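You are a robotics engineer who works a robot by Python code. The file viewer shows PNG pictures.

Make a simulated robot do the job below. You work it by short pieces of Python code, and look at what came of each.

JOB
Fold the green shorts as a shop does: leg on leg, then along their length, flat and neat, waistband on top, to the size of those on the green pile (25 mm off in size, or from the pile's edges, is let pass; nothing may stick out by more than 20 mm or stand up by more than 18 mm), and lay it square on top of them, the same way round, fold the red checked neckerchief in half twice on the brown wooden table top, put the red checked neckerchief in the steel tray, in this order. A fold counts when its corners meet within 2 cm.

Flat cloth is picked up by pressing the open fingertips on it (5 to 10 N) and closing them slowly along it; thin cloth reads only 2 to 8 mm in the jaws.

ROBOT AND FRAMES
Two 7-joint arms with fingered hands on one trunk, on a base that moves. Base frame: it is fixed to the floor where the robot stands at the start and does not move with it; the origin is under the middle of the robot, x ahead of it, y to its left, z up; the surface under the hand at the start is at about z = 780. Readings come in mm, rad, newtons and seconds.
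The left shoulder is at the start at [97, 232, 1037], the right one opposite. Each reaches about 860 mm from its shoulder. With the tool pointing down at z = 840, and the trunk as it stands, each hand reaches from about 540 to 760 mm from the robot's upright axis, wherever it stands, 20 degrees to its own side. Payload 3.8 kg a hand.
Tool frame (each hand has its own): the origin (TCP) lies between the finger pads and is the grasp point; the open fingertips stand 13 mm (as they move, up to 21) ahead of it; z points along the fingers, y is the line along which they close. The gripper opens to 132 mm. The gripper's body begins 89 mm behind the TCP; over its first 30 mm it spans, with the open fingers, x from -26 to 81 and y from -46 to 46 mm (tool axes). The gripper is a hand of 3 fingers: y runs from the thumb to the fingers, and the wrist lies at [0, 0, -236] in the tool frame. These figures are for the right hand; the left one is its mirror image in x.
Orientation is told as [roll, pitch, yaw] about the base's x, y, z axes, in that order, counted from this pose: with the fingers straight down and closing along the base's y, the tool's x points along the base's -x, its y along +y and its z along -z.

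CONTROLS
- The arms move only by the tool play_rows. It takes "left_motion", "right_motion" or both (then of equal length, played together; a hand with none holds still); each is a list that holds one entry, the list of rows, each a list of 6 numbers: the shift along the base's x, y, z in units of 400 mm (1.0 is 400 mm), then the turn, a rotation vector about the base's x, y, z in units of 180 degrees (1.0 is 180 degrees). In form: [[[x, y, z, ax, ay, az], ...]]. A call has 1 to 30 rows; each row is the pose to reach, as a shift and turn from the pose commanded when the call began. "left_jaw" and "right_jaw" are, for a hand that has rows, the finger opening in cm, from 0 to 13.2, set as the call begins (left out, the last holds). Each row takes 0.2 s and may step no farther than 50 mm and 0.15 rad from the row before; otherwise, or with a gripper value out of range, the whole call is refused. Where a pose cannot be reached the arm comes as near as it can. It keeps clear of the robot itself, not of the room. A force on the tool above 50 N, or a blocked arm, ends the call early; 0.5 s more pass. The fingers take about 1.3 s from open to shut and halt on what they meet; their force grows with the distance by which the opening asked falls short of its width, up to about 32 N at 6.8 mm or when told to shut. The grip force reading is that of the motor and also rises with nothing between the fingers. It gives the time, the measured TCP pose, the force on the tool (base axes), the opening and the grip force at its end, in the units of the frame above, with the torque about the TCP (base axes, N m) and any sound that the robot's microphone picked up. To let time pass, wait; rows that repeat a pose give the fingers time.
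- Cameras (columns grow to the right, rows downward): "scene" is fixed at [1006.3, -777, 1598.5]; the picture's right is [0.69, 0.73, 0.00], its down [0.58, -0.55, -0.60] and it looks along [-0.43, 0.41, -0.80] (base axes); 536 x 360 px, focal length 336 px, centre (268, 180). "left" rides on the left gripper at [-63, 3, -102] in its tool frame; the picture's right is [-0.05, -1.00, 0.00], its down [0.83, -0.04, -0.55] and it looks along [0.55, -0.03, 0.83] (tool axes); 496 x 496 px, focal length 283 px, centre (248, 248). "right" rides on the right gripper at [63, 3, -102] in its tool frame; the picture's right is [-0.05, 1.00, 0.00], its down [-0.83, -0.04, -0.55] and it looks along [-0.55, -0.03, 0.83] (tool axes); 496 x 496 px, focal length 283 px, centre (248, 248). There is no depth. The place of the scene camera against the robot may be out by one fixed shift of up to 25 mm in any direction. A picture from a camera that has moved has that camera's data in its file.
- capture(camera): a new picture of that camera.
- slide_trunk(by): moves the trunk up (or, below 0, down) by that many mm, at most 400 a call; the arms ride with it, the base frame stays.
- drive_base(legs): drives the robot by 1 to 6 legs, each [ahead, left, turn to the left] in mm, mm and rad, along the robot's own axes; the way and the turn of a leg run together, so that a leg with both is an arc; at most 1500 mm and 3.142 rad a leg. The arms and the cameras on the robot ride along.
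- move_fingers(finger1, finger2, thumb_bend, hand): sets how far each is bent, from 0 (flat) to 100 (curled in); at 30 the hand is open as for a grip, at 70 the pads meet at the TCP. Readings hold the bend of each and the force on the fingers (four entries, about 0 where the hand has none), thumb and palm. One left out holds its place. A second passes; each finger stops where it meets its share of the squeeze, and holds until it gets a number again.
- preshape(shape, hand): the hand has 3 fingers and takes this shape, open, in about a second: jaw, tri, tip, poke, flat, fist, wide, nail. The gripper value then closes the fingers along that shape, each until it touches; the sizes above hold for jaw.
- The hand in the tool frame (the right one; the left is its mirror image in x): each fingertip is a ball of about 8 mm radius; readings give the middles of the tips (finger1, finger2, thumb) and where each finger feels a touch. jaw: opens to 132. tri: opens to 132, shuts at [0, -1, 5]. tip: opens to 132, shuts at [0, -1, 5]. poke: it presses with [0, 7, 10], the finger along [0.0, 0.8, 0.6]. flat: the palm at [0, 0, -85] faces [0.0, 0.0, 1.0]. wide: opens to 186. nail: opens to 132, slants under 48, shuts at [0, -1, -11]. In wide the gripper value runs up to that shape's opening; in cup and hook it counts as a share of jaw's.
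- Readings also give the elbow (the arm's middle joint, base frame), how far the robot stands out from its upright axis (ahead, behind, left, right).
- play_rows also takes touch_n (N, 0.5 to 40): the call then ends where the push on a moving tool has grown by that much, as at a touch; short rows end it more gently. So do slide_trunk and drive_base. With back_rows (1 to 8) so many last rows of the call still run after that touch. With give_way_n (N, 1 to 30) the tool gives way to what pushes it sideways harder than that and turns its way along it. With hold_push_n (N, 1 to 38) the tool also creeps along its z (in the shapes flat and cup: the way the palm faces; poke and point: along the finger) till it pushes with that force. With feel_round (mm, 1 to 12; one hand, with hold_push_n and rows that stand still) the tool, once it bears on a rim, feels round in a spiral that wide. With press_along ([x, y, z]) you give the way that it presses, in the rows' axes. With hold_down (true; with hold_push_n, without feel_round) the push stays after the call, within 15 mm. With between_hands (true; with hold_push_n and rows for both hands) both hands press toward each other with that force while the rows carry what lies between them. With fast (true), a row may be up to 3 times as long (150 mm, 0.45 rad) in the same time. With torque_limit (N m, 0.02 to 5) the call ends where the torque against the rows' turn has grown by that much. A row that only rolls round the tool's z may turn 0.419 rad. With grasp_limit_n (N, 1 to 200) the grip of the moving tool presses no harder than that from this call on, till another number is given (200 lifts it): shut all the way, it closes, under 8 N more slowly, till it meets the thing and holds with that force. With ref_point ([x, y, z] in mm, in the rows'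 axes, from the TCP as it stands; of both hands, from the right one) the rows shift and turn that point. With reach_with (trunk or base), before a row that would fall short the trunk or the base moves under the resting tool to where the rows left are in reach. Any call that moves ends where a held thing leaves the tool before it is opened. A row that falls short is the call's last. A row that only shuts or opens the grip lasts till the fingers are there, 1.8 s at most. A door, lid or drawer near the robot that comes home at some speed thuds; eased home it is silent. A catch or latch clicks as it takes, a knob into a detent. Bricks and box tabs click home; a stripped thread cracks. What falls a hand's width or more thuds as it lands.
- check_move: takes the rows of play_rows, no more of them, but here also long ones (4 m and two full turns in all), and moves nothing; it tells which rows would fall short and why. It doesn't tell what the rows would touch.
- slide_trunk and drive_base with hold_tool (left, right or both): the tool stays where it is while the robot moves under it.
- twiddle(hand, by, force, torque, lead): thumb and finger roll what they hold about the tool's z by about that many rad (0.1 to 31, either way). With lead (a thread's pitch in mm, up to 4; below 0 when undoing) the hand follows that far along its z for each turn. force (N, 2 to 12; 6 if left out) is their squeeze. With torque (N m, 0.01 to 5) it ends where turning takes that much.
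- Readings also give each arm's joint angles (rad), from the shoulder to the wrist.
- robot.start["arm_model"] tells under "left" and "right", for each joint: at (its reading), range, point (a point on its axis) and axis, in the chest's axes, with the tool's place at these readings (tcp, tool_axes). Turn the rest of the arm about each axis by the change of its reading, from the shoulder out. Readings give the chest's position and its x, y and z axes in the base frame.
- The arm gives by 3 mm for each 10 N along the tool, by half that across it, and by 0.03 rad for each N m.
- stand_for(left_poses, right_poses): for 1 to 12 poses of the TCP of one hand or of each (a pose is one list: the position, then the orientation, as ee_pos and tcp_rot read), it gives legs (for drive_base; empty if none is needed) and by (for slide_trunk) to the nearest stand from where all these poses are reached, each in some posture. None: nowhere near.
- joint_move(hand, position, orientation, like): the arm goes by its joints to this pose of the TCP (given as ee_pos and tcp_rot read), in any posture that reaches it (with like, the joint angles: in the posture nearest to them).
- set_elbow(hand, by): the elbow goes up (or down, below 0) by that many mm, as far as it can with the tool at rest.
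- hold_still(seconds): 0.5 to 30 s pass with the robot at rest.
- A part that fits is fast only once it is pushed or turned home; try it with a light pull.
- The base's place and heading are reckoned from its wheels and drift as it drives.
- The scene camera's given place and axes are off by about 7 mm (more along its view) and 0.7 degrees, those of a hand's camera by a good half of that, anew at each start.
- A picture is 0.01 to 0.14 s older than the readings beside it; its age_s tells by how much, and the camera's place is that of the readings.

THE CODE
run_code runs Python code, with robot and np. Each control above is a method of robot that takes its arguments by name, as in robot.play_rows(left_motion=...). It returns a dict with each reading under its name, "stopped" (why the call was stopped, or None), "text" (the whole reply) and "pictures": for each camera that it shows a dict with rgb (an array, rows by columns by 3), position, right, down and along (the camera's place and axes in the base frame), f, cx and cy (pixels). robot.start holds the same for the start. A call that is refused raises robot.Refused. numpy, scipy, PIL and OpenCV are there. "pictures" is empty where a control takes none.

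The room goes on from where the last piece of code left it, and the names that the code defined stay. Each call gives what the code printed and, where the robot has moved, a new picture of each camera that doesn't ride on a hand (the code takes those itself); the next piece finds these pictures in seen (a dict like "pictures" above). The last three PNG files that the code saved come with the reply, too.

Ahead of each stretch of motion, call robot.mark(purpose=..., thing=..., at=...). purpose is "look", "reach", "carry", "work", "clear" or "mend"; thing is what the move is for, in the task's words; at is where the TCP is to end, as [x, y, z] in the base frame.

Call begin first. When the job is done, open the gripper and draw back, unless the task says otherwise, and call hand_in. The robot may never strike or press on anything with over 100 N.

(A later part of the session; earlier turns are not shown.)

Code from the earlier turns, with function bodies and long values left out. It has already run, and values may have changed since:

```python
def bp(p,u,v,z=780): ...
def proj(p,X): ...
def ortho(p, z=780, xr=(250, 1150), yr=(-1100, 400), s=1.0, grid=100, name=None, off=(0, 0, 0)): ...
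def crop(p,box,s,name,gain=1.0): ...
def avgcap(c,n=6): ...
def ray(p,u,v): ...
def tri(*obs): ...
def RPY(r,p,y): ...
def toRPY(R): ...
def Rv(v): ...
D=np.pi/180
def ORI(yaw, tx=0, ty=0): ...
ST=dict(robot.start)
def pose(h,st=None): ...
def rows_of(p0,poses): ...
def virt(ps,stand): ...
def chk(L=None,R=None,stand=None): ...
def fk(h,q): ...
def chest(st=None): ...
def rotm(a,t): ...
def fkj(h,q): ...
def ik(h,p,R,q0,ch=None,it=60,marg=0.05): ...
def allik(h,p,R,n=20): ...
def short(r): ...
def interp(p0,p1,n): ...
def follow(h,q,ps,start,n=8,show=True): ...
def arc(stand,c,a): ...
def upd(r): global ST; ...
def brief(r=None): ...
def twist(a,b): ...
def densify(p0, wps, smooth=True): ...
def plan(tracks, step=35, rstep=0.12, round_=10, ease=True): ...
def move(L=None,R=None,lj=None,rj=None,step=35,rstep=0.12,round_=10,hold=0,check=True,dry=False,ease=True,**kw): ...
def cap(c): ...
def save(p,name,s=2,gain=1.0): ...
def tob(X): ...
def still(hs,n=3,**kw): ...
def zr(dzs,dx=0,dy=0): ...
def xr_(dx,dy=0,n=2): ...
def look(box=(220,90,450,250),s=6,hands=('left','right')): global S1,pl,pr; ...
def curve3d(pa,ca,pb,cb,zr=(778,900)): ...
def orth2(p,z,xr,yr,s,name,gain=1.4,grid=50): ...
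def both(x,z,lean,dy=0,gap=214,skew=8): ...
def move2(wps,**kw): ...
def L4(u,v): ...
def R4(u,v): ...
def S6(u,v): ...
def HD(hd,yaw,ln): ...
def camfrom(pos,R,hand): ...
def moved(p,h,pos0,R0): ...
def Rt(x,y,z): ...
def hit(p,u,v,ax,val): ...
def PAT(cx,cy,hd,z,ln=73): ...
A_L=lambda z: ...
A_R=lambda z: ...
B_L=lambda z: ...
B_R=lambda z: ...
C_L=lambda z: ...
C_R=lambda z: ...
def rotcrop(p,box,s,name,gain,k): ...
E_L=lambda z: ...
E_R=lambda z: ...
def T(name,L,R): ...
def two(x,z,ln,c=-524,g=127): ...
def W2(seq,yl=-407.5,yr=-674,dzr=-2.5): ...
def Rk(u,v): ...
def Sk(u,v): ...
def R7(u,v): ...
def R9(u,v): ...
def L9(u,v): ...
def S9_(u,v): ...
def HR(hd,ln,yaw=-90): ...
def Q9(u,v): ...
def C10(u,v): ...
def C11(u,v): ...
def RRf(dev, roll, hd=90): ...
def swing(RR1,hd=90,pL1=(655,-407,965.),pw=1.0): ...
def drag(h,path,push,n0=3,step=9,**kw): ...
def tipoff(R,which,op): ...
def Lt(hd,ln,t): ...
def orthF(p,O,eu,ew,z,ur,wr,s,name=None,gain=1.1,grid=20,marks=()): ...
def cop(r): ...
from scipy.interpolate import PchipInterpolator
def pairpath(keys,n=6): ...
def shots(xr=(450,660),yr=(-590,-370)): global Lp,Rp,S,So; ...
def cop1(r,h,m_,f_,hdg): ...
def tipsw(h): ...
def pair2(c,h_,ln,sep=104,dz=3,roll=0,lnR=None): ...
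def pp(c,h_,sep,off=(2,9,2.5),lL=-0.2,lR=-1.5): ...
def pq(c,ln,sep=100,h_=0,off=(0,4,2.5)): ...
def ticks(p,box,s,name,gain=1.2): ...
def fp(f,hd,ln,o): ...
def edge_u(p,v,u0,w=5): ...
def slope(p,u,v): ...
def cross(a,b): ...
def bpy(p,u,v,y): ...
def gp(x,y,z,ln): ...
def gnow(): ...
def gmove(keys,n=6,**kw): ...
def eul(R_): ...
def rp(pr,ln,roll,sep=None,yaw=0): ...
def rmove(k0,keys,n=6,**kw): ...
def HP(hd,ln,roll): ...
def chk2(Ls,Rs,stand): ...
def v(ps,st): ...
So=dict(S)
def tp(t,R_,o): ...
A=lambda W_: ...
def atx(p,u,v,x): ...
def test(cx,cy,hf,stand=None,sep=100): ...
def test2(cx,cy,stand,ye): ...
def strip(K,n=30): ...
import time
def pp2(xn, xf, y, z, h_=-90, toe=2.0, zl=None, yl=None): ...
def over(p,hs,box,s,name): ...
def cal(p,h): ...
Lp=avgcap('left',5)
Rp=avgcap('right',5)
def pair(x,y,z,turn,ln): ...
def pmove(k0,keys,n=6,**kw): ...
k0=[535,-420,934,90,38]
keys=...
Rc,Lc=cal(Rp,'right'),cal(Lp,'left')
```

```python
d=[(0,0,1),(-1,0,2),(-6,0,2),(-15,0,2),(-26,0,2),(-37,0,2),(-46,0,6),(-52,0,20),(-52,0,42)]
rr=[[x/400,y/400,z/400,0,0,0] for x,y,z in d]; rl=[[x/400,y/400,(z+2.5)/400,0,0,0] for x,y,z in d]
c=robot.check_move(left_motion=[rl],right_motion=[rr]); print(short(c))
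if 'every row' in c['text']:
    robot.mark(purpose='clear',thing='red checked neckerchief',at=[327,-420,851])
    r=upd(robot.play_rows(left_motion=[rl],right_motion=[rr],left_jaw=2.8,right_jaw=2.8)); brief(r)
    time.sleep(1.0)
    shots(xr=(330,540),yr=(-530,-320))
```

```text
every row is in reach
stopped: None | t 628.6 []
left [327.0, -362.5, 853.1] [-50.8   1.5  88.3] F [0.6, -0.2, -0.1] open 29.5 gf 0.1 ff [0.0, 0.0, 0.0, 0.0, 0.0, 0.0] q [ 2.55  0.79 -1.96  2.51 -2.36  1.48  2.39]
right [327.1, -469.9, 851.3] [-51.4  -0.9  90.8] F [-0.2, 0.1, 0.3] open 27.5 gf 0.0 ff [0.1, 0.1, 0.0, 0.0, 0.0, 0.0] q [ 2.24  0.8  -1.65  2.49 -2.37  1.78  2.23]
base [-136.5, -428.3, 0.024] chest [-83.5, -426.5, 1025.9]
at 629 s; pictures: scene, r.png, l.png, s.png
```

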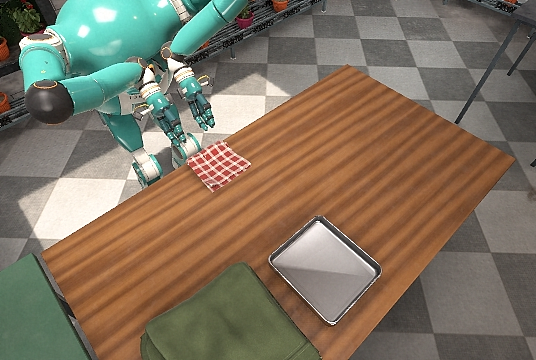

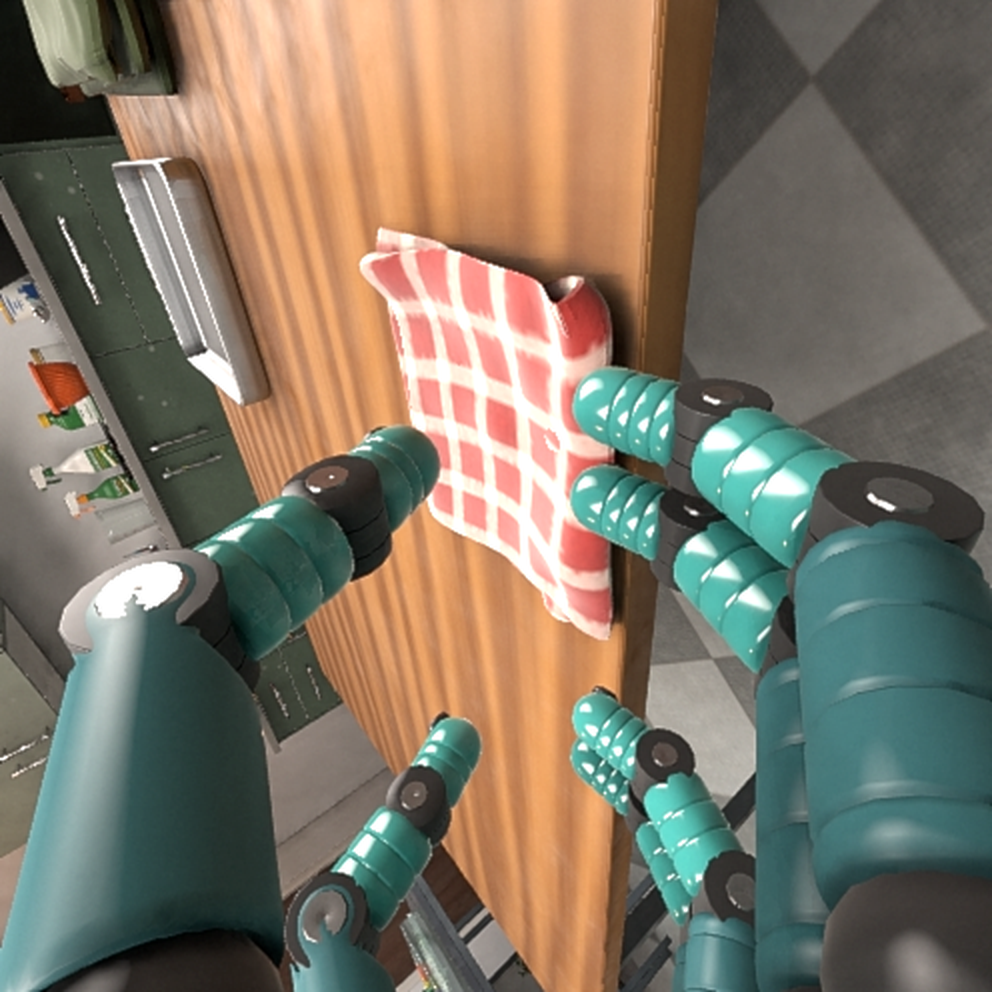

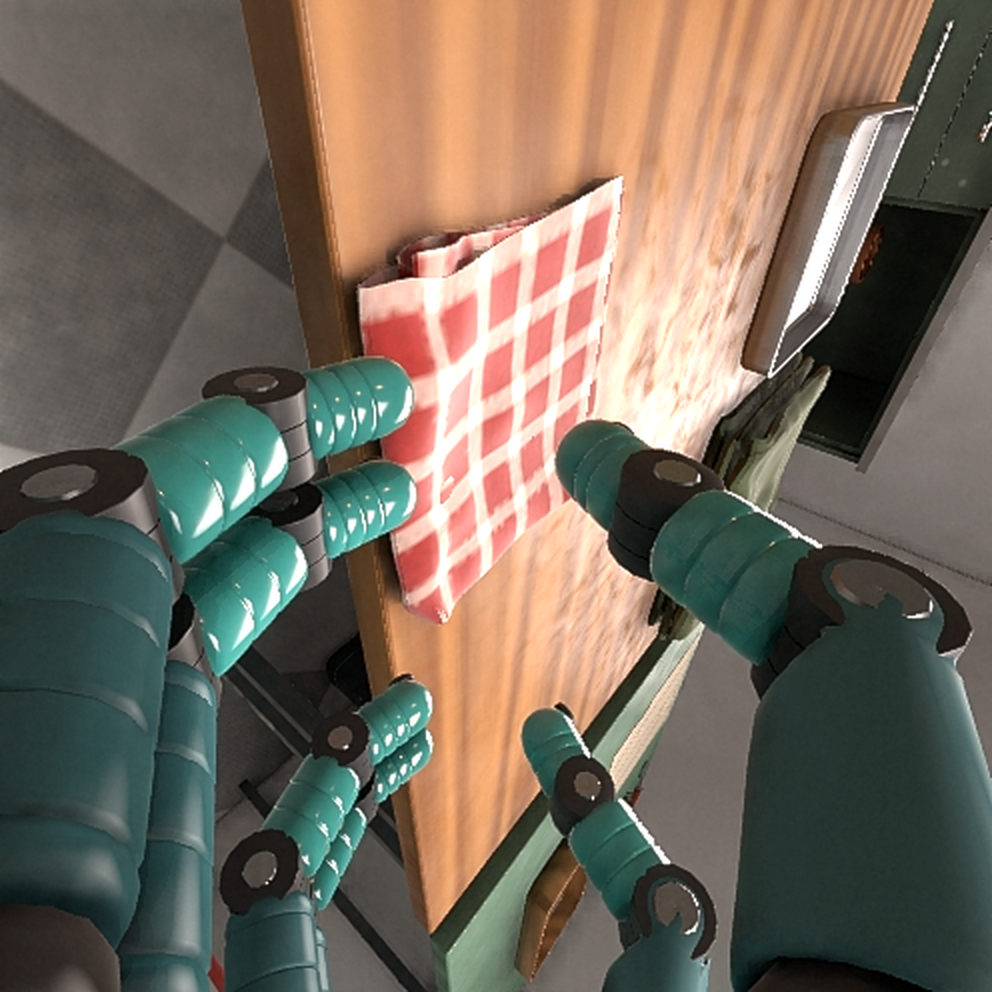

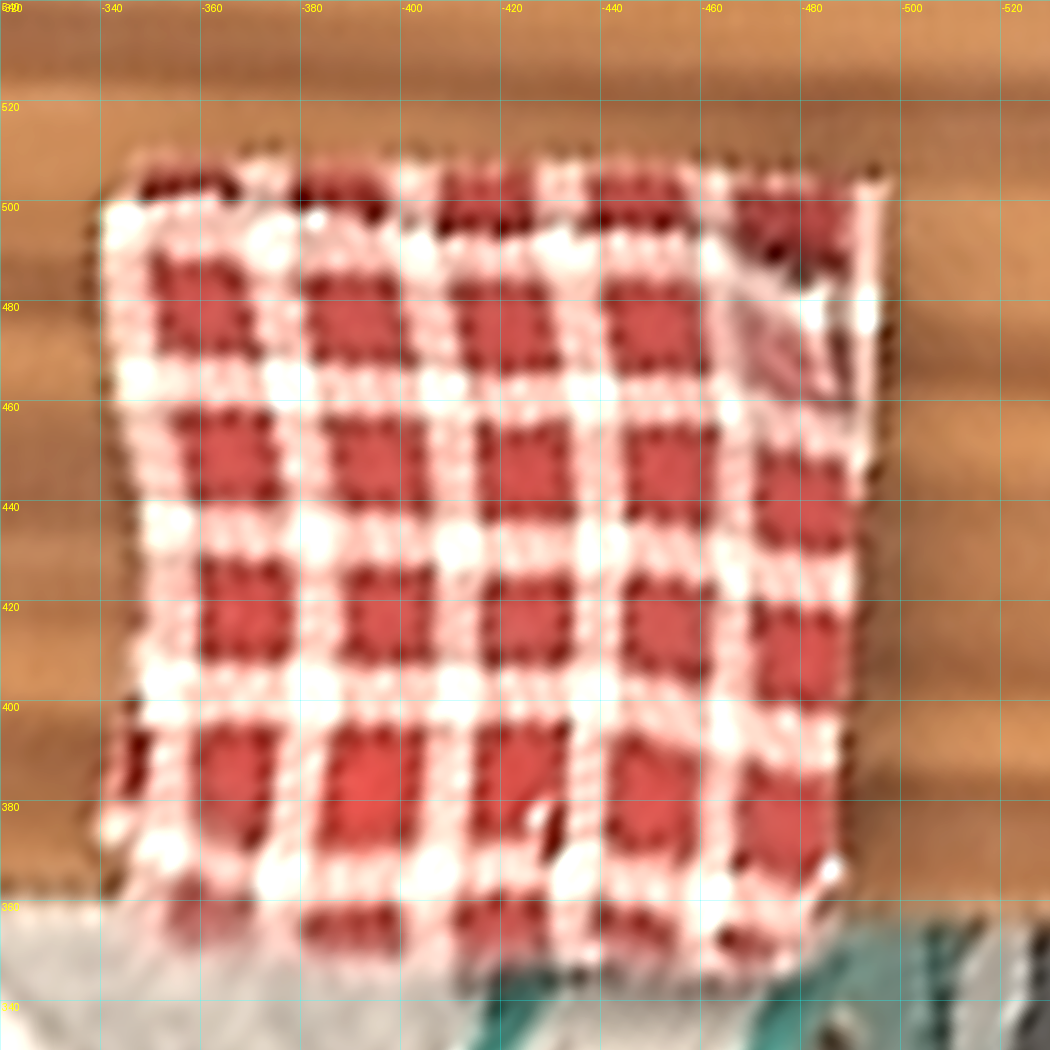

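```python
S=avgcap('scene',20);So=dict(S); So['position']=np.array(S['position'])+[18,14,0]
Lp=avgcap('left',6);Rp=avgcap('right',6);Rc,Lc=cal(Rp,'right'),cal(Lp,'left')
ticks(Lp,(170,75,330,175),7,'a.png',0.9); ticks(Rp,(170,105,320,185),7,'b.png',0.9)
ticks(S,(195,145,260,198),16,'s.png',1.0)
```

```text
at 629 s; pictures: a.png, b.png, s.png
```

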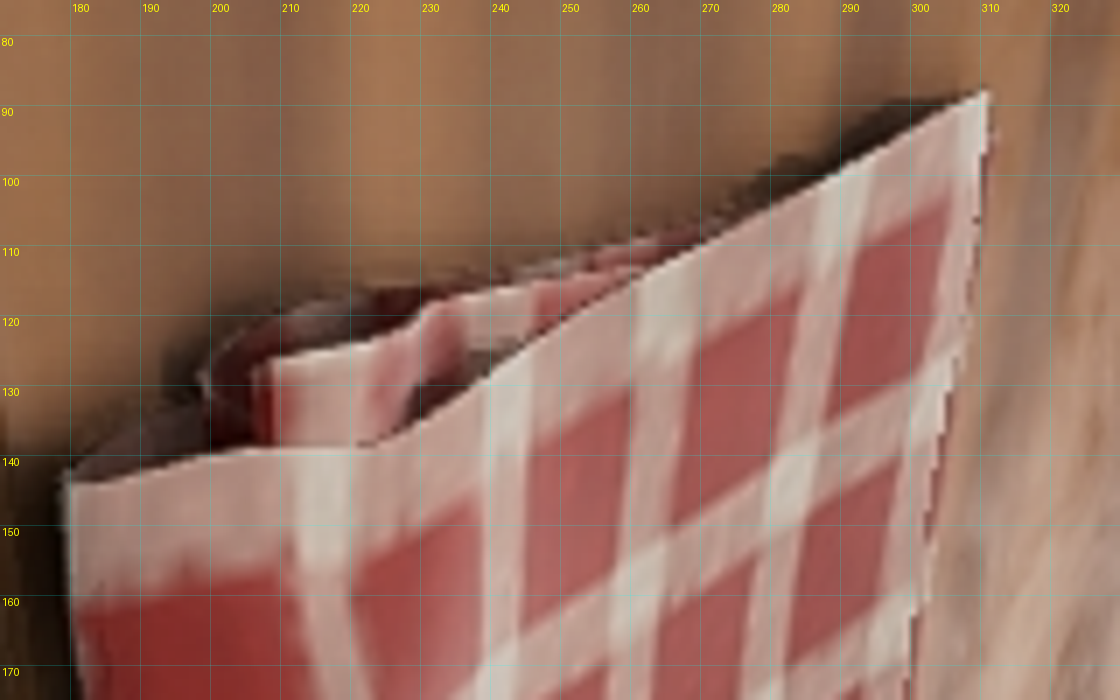

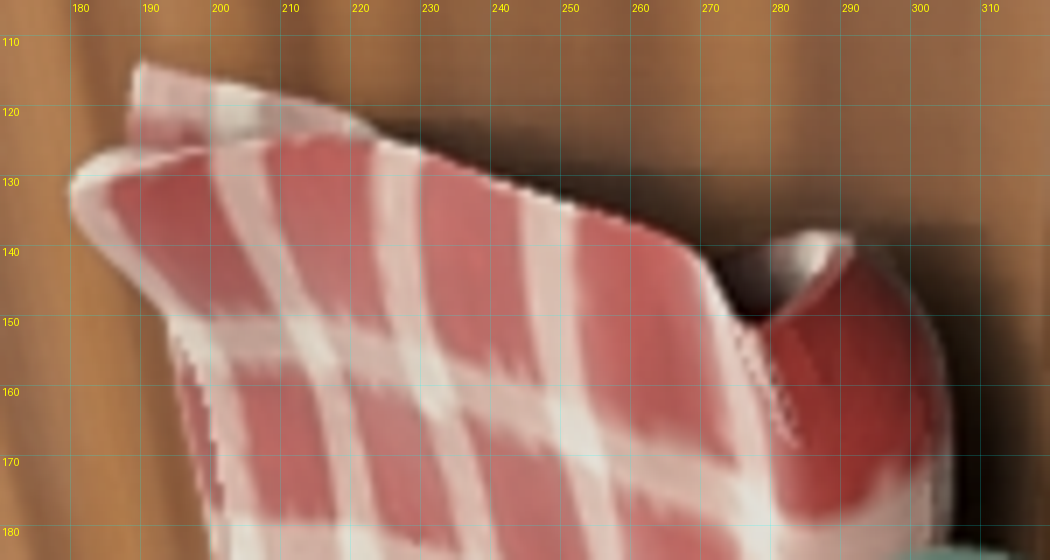

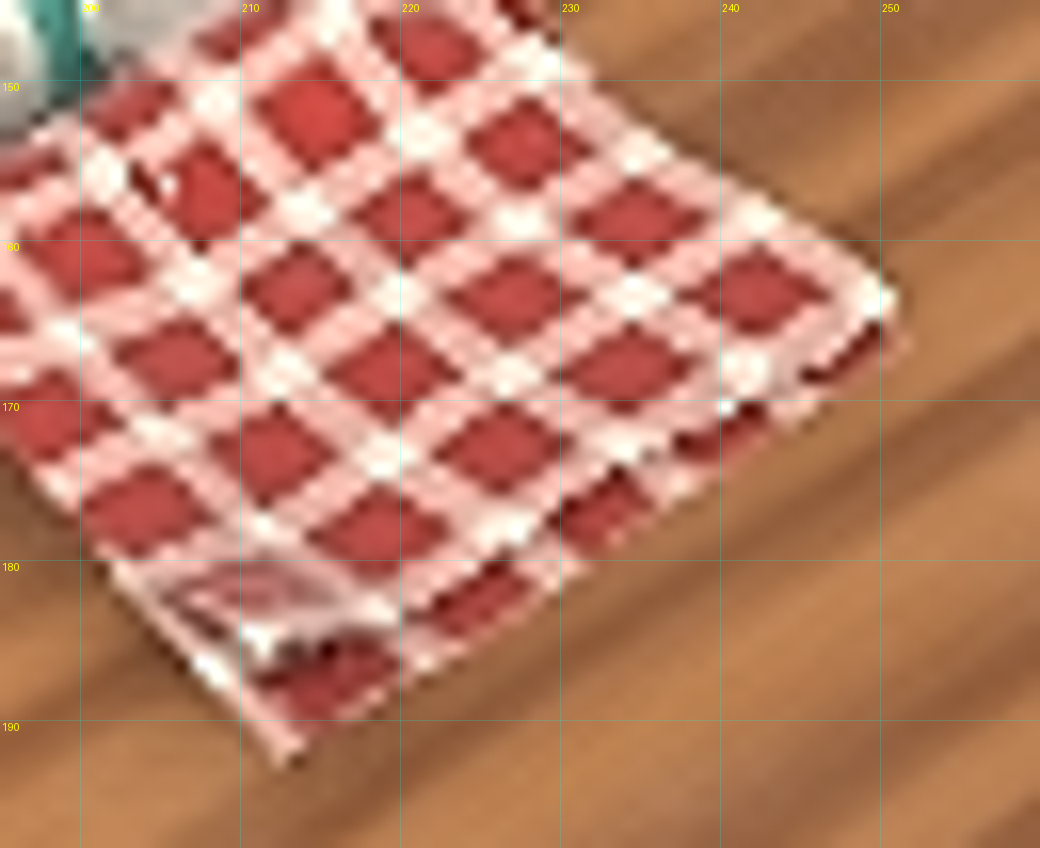

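```python
lowD=bp(Rc,190,114,780.5); sD=bp(So,212.7,193,780.5); print('lower D',lowD.round(1),sD.round(1))
S2=dict(So); S2['position']=So['position']+(lowD-sD)
print('upper D',tri((Rc,180,131),(S2,211,185.5)))
print('top corner L+R',tri((Lc,311,88),(Rc,218,260)))
for z in (782,786,790,795): print(z,'L',bp(Lc,311,88,z).round(1),'scene',bp(S2,251.2,163.5,z).round(1))
print('low T corner L',bp(Lc,312,94,780).round(1),'scene',bp(S2,252,166.3,780).round(1))
print('crease pts',tri((Lc,179,143),(Rc,303,319)),tri((Lc,221,311),(Rc,292,139)))
ticks(Rp,(195,235,315,325),8,'a.png',0.9)
```

```text
lower D [ 508.9 -488.5  780.5] [ 502.4 -496.4  780.5]
upper D (array([ 495.6, -480.3,  799.1]), [1.5, 1.5])
top corner L+R (array([ 486.7, -333.8,  788.6]), [1.1, 1.1])
782 L [ 502.3 -335.7  782. ] scene [ 503.5 -331.5  782. ]
786 L [ 494.3 -334.7  786. ] scene [ 506.  -333.6  786. ]
790 L [ 486.4 -333.7  790. ] scene [ 508.6 -335.7  790. ]
795 L [ 476.5 -332.4  795. ] scene [ 511.8 -338.3  795. ]
low T corner L [ 510.3 -341.4  780. ] scene [ 512.4 -336.2  780. ]
crease pts (array([ 348.4, -351.2,  788.6]), [2.0, 2.0]) (array([ 362.6, -493.5,  800.2]), [4.2, 4.2])
at 629 s; pictures: a.png
```

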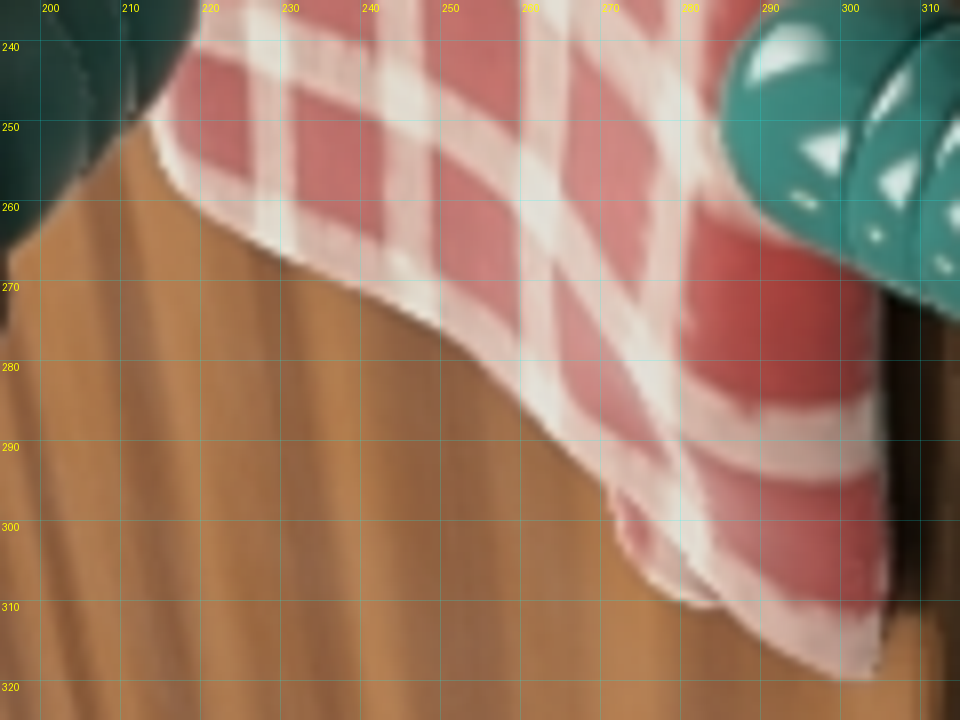

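```python
def vp(c,h_,sep=96,toe=1.5,off=None):
    u_=np.array([np.cos(h_*D),np.sin(h_*D),0]); w_=np.array([u_[1],-u_[0],0]); c=np.array(c,float)
    s=(h_+90)/90; o=np.array([2,6-0.5*s,2.2]) if off is None else np.array(off)
    return (c-w_*sep/2+o,Rv(-u_*toe*D)@HD(h_,90,-1.2)),(c+w_*sep/2,Rv(u_*toe*D)@HD(h_,90,-1.0))
seq=[((425,-407,825),-90),((434,-416,793),-90),((447,-417,793),-75),((456,-418,793),-60),((459,-419,793),-45),((456,-420,793),-30),((450,-420,793),-15),((440,-420,793),0),((440,-425,825),0),((440,-430,830),-45),((440,-438,825),-90),((440,-438,793),-90),((456,-435,793),-75),((468,-432,793),-60),((473,-428,793),-45),((470,-424,793),-30),((462,-420,793),-15),((452,-420,793),2),((395,-420,793),2)]
P=[vp(*s) for s in seq]
pre_L=A([((380,-360,868),HD(-20,90,35)),((440,-375,862),HD(-55,90,14))]); pre_R=A([((345,-462,866),HD(-20,90,35)),((365,-440,860),HD(-55,90,14))])
print(short(chk(L=pre_L+[p[0] for p in P],R=pre_R+[p[1] for p in P])))
```

```text
every row is in reach
at 629 s; pictures: scene
```

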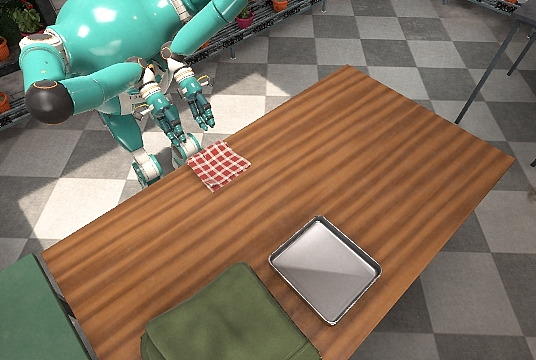

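```python
a,b=vp((426,-416,822),-90); a=(a[0]+[0,11,0],a[1])
robot.mark(purpose='reach',thing='red checked neckerchief',at=[426,-412,822])
r=move(L=pre_L+[a],R=pre_R+[b],step=25,rstep=0.12,lj=10.0,rj=9.2)
if r:
    shots(xr=(330,540),yr=(-530,-320)); print(tipsw('left'),tipsw('right'))
    Rc,Lc=cal(Rp,'right'),cal(Lp,'left')
    orth2(Lc,781,(440,530),(-510,-315),6,'s.png',1.2,10)
```

```text
stopped: None | t 632.5 []
left [476.0, -399.5, 824.6] [ 1.6  1.4 -0.1] F [-1.2, -2.0, -2.8] open 98.1 gf 0.1 ff [0.0, 0.0, 0.0, 0.1, 0.1, 0.0] q [ 2.35  0.55 -1.79  1.04 -1.12  1.4  -0.7 ]
right [378.6, -415.6, 822.1] [ 1.1 -1.7  0.1] F [-2.5, -0.9, -0.5] open 90.6 gf 0.1 ff [0.0, 0.0, 0.0, 0.1, 0.1, 0.0] q [ 2.1   0.74 -1.33  1.63 -1.51  1.53  2.96]
base [-136.5, -428.3, 0.024] chest [-83.5, -426.4, 1025.6]
[[ 488.5 -341.7  820. ]
 [ 463.4 -341.4  820.6]
 [ 475.9 -458.4  818.6]] [[ 366.2 -361.4  818.5]
 [ 391.1 -362.   816.9]
 [ 378.4 -469.4  816.6]]
at 632 s; pictures: scene, r.png, l.png, s.png
```

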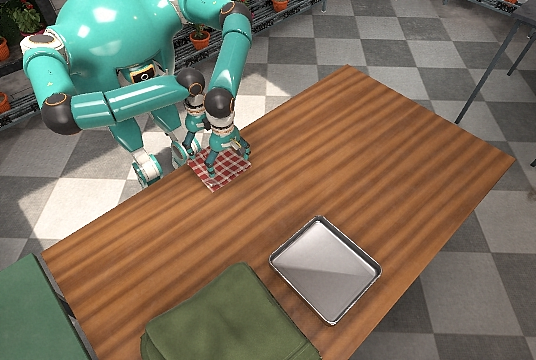

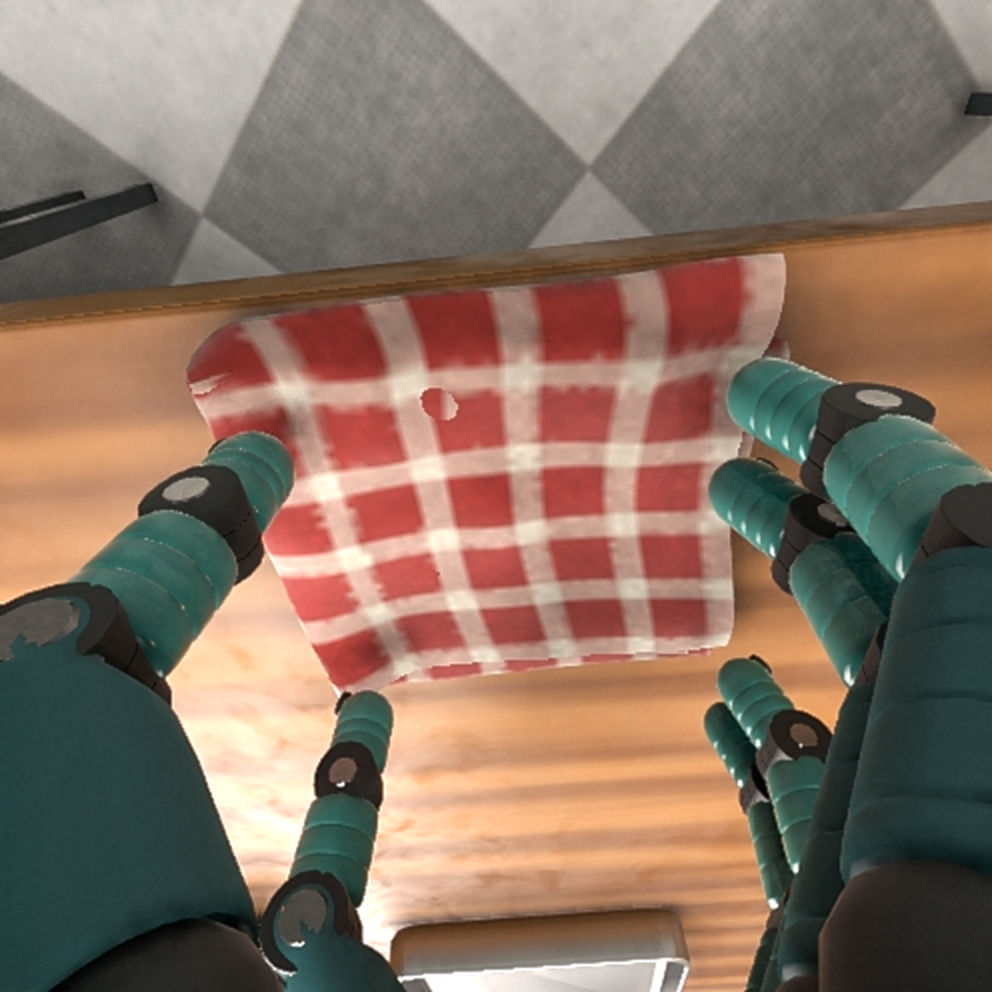

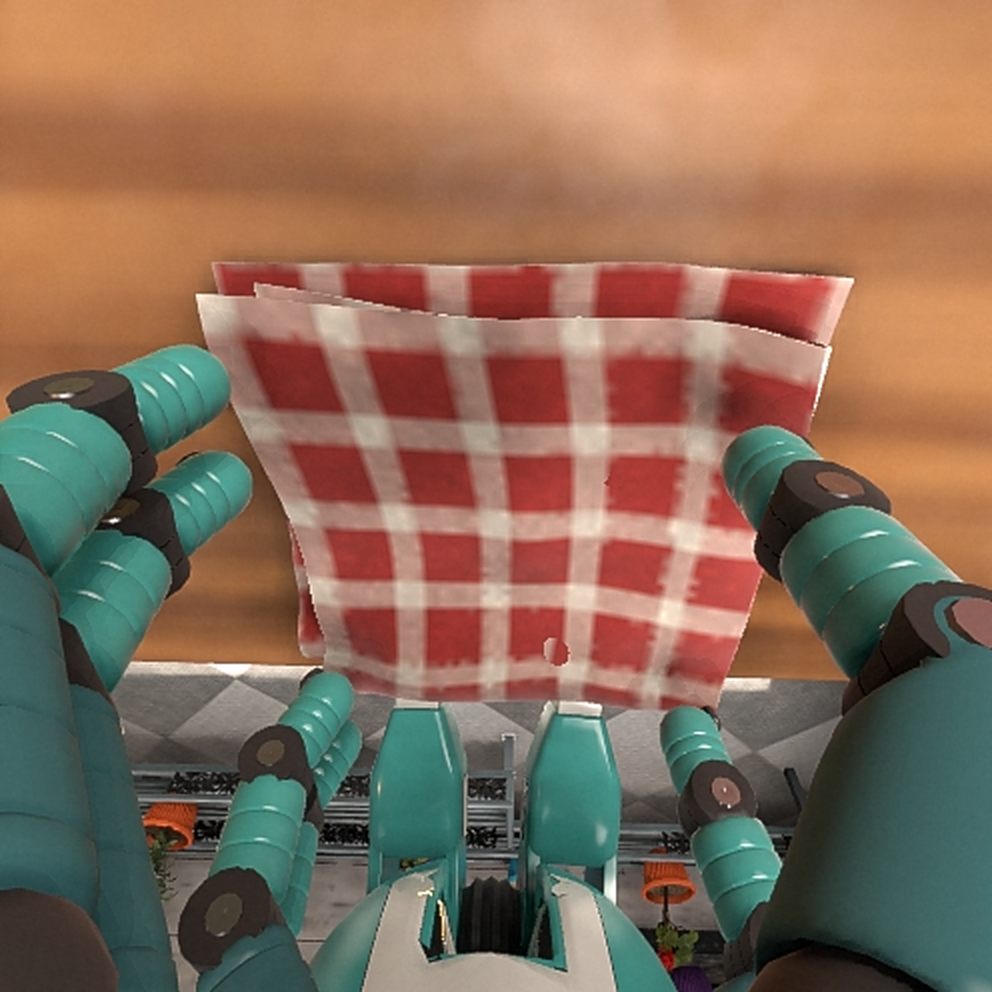

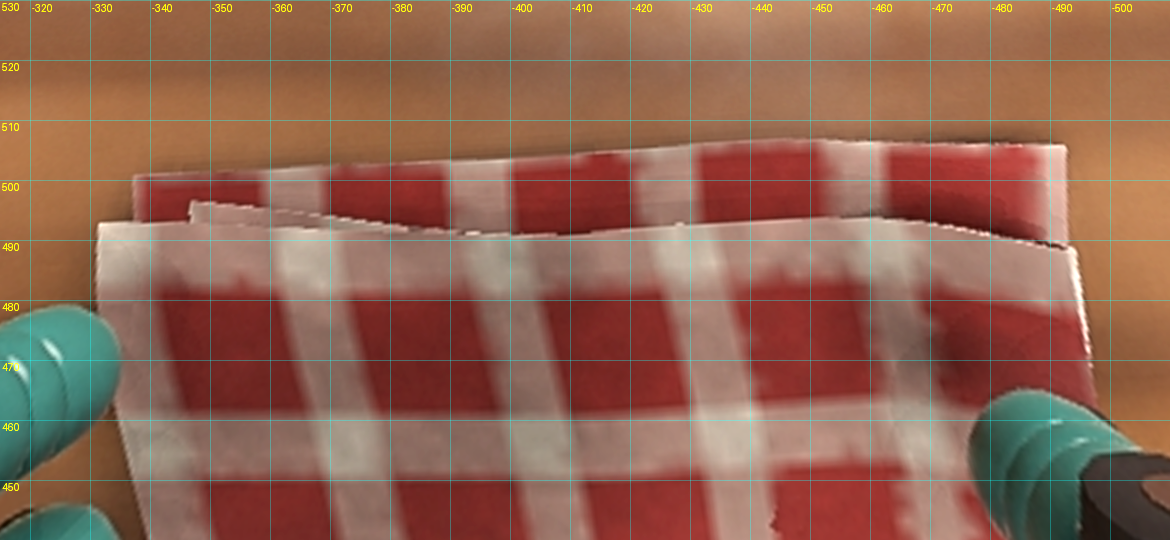

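```python
RL_,RR_=a[1],b[1]
Lw=A([((476.5,-400.5,810),RL_),((477.5,-405,802),RL_),((479,-410,797.5),RL_)]); Rw=A([((379,-416,808),RR_),((380,-417,800),RR_),((381,-417,795),RR_)])
robot.mark(purpose='work',thing='red checked neckerchief',at=[429,-417,793])
r=move(L=Lw,R=Rw,step=6,round_=0)
F0={h:np.array(ST[h+'_wrist_force']) for h in ('left','right')}; M0={h:np.array(ST[h+'_moment']) for h in ('left','right')}
r=still(['left','right'],4,left_jaw=10.0,right_jaw=9.2,hold_push_n=4.5)
for h in ('left','right'): cop1(r,h,M0[h],F0[h],-90)
shots(xr=(330,540),yr=(-530,-320)); Rc,Lc=cal(Rp,'right'),cal(Lp,'left'); orth2(Lc,781,(440,530),(-510,-315),6,'s.png',1.2,10)
```

```text
stopped: None | t 634.2 []
left [479.3, -409.8, 797.4] [ 1.2  1.7 -0.1] F [-1.3, -1.4, -2.9] open 98.1 gf 0.1 ff [0.0, 0.0, 0.0, 0.0, 0.1, 0.0] q [ 2.3   0.5  -1.79  0.99 -1.13  1.37 -0.71]
right [380.9, -417.3, 795.2] [ 1.1 -1.7  0.2] F [-2.4, -1.0, 0.0] open 90.6 gf 0.1 ff [0.0, 0.0, 0.1, 0.1, 0.0, 0.0] q [ 2.06  0.72 -1.36  1.63 -1.55  1.5   2.95]
base [-136.5, -428.3, 0.024] chest [-83.5, -426.6, 1025.6]
stopped: None | t 635.2 []
left [479.0, -410.2, 794.5] [0.8 1.4 0. ] F [-1.2, -1.2, 6.2] open 98.1 gf 0.1 ff [0.0, 0.0, 0.0, 0.0, 0.0, 0.0] q [ 2.29  0.51 -1.79  1.   -1.14  1.36 -0.71]
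right [380.7, -417.2, 791.7] [ 1.2 -1.8  0.2] F [-1.7, -1.2, 4.2] open 91.7 gf 0.2 ff [0.0, 0.0, 0.0, 0.0, 0.0, 0.1] q [ 2.06  0.72 -1.36  1.63 -1.56  1.49  2.95]
base [-136.5, -428.3, 0.024] chest [-84.4, -426.8, 1026.0]
left df [0.1 0.2 9.1] cop toward thumb, right [ 8. -7.] [[-12.5, 58.3, 4.3], [12.6, 57.9, 5.9], [-0.2, -59.0, 4.3]]
right df [ 0.7 -0.2  4.2] cop toward thumb, right [-24.  10.] [[12.4, 54.2, 4.3], [-12.4, 53.5, 6.6], [-0.5, -54.9, 4.3]]
at 636 s; pictures: scene, r.png, l.png, s.png
```

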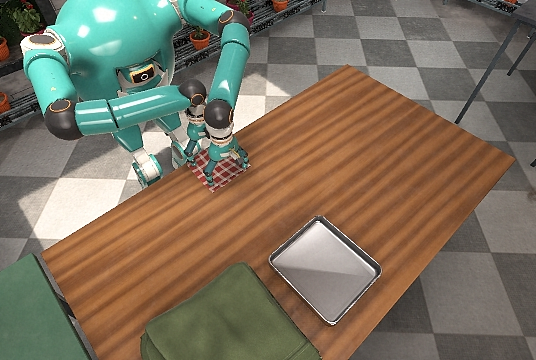

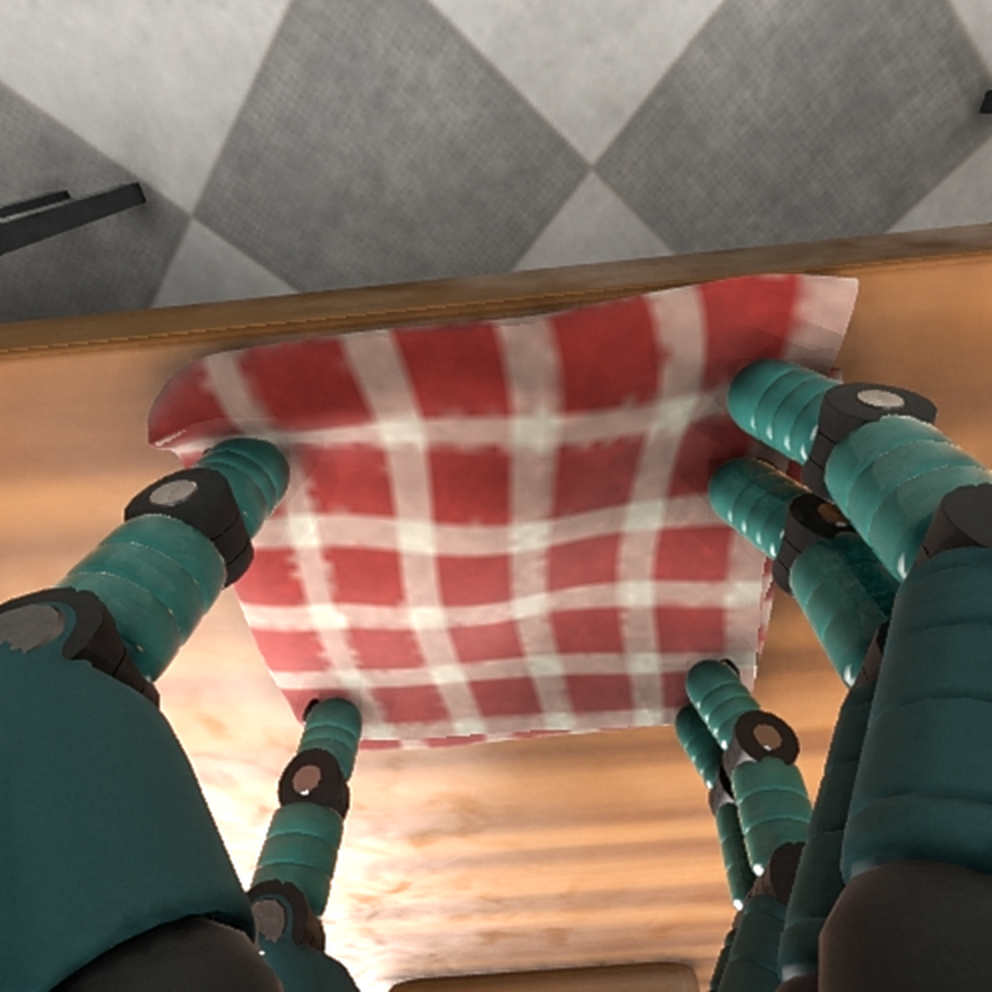

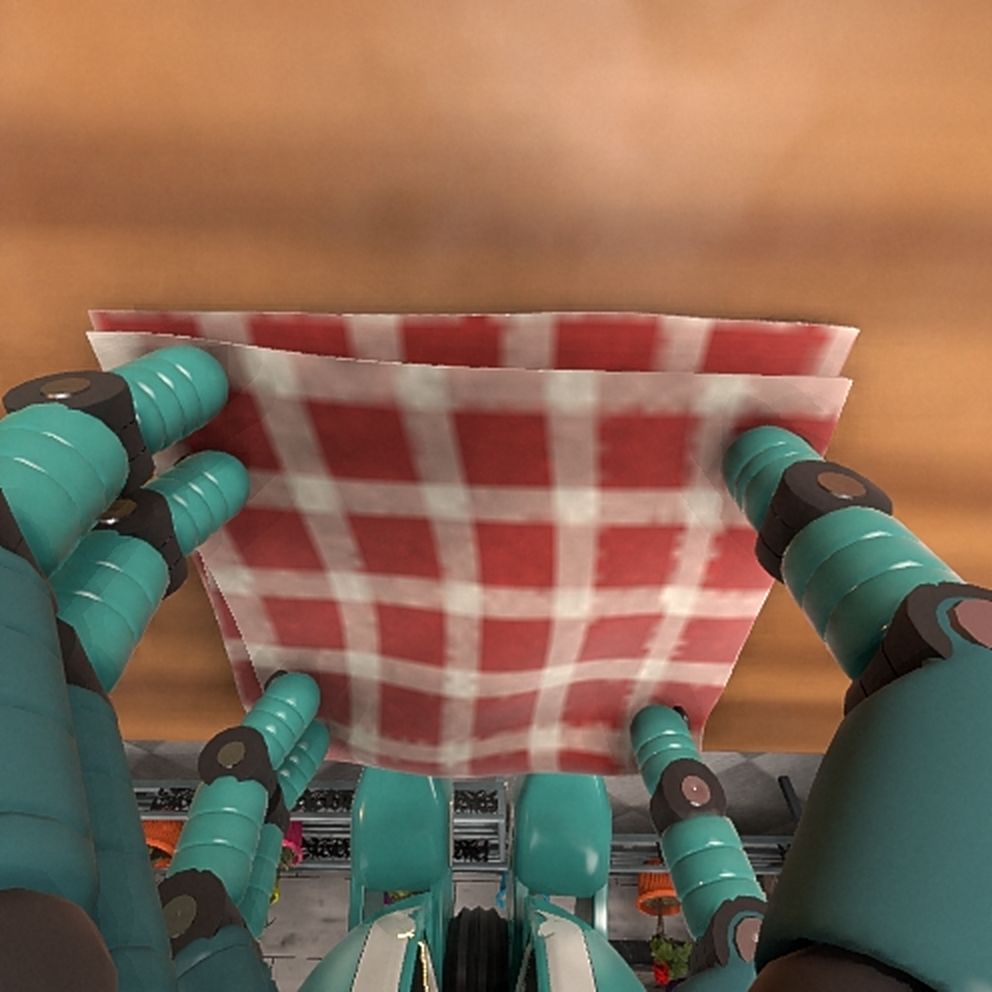

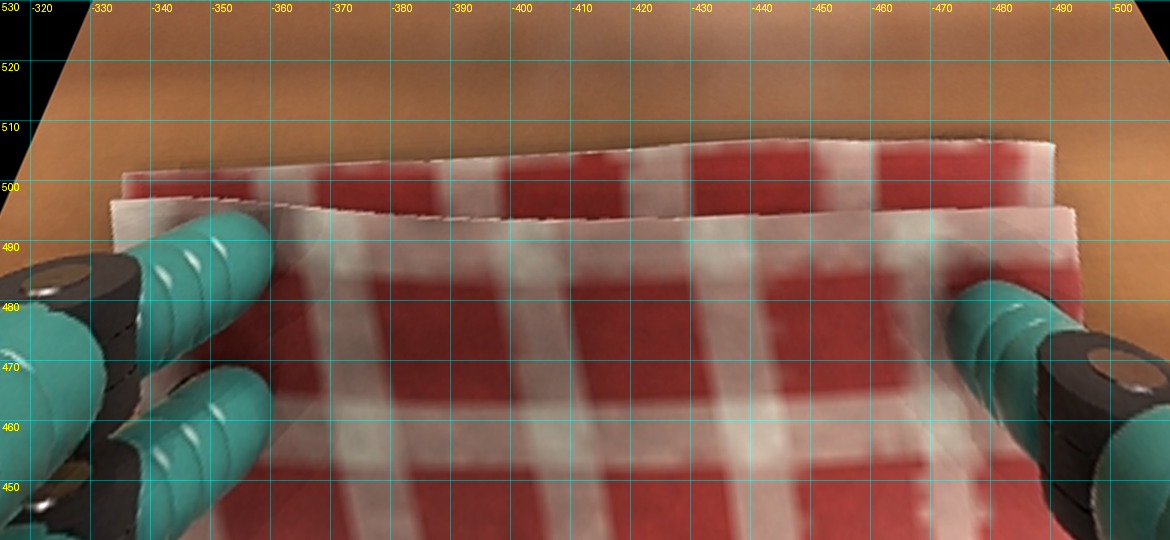

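```python
def turn(keys,n=4,**kw):
    pl,Rl=pose('left');pr,Rr=pose('right'); o0=np.array([2,6,0.]); d=pl-o0-pr; c=pr+d/2
    K=np.array([[c[0],c[1],0]]+list(keys),float); f=PchipInterpolator(np.arange(len(K)),K); ks=f(np.linspace(0,len(K)-1,(len(K)-1)*n+1)[1:])
    Lw=[];Rw=[]
    for x,y,t in ks:
        Q=Rv([0,0,t*D]); cc=np.array([x,y,c[2]]); o=o0+[0,-1.5*t/90,0]
        Lw.append((cc+Q@d/2+o,Q@Rl)); Rw.append((cc-Q@d/2,Q@Rr))
    return move(L=Lw,R=Rw,round_=0,**kw)
robot.mark(purpose='carry',thing='red checked neckerchief',at=[442,-420,793])
r=turn([(444,-417,12),(454,-418,28),(458,-419,45),(456,-420,62),(450,-420,78),(442,-420,90)],step=10,rstep=0.085,lj=10.0,rj=9.2,hold_push_n=4.5)
shots(xr=(330,540),yr=(-530,-320))
```

```text
stopped: None | t 640.1 []
left [444.2, -367.6, 795.0] [ 0.6  1.6 89.8] F [3.2, -2.5, 5.5] open 99.0 gf 0.0 ff [0.0, 0.0, 0.0, 0.0, 0.1, 0.0] q [ 2.4   0.72 -1.95  1.36 -1.06  1.16  0.93]
right [442.3, -467.8, 791.6] [ 1.3 -1.2 89.8] F [-1.1, 0.1, 4.5] open 90.2 gf 0.1 ff [0.0, 0.0, 0.1, 0.0, 0.0, 0.1] q [ 2.01  0.76 -1.31  1.4  -1.52  1.54  1.1 ]
base [-136.5, -428.3, 0.024] chest [-84.2, -426.8, 1025.8]
at 640 s; pictures: scene, r.png, l.png, s.png
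```

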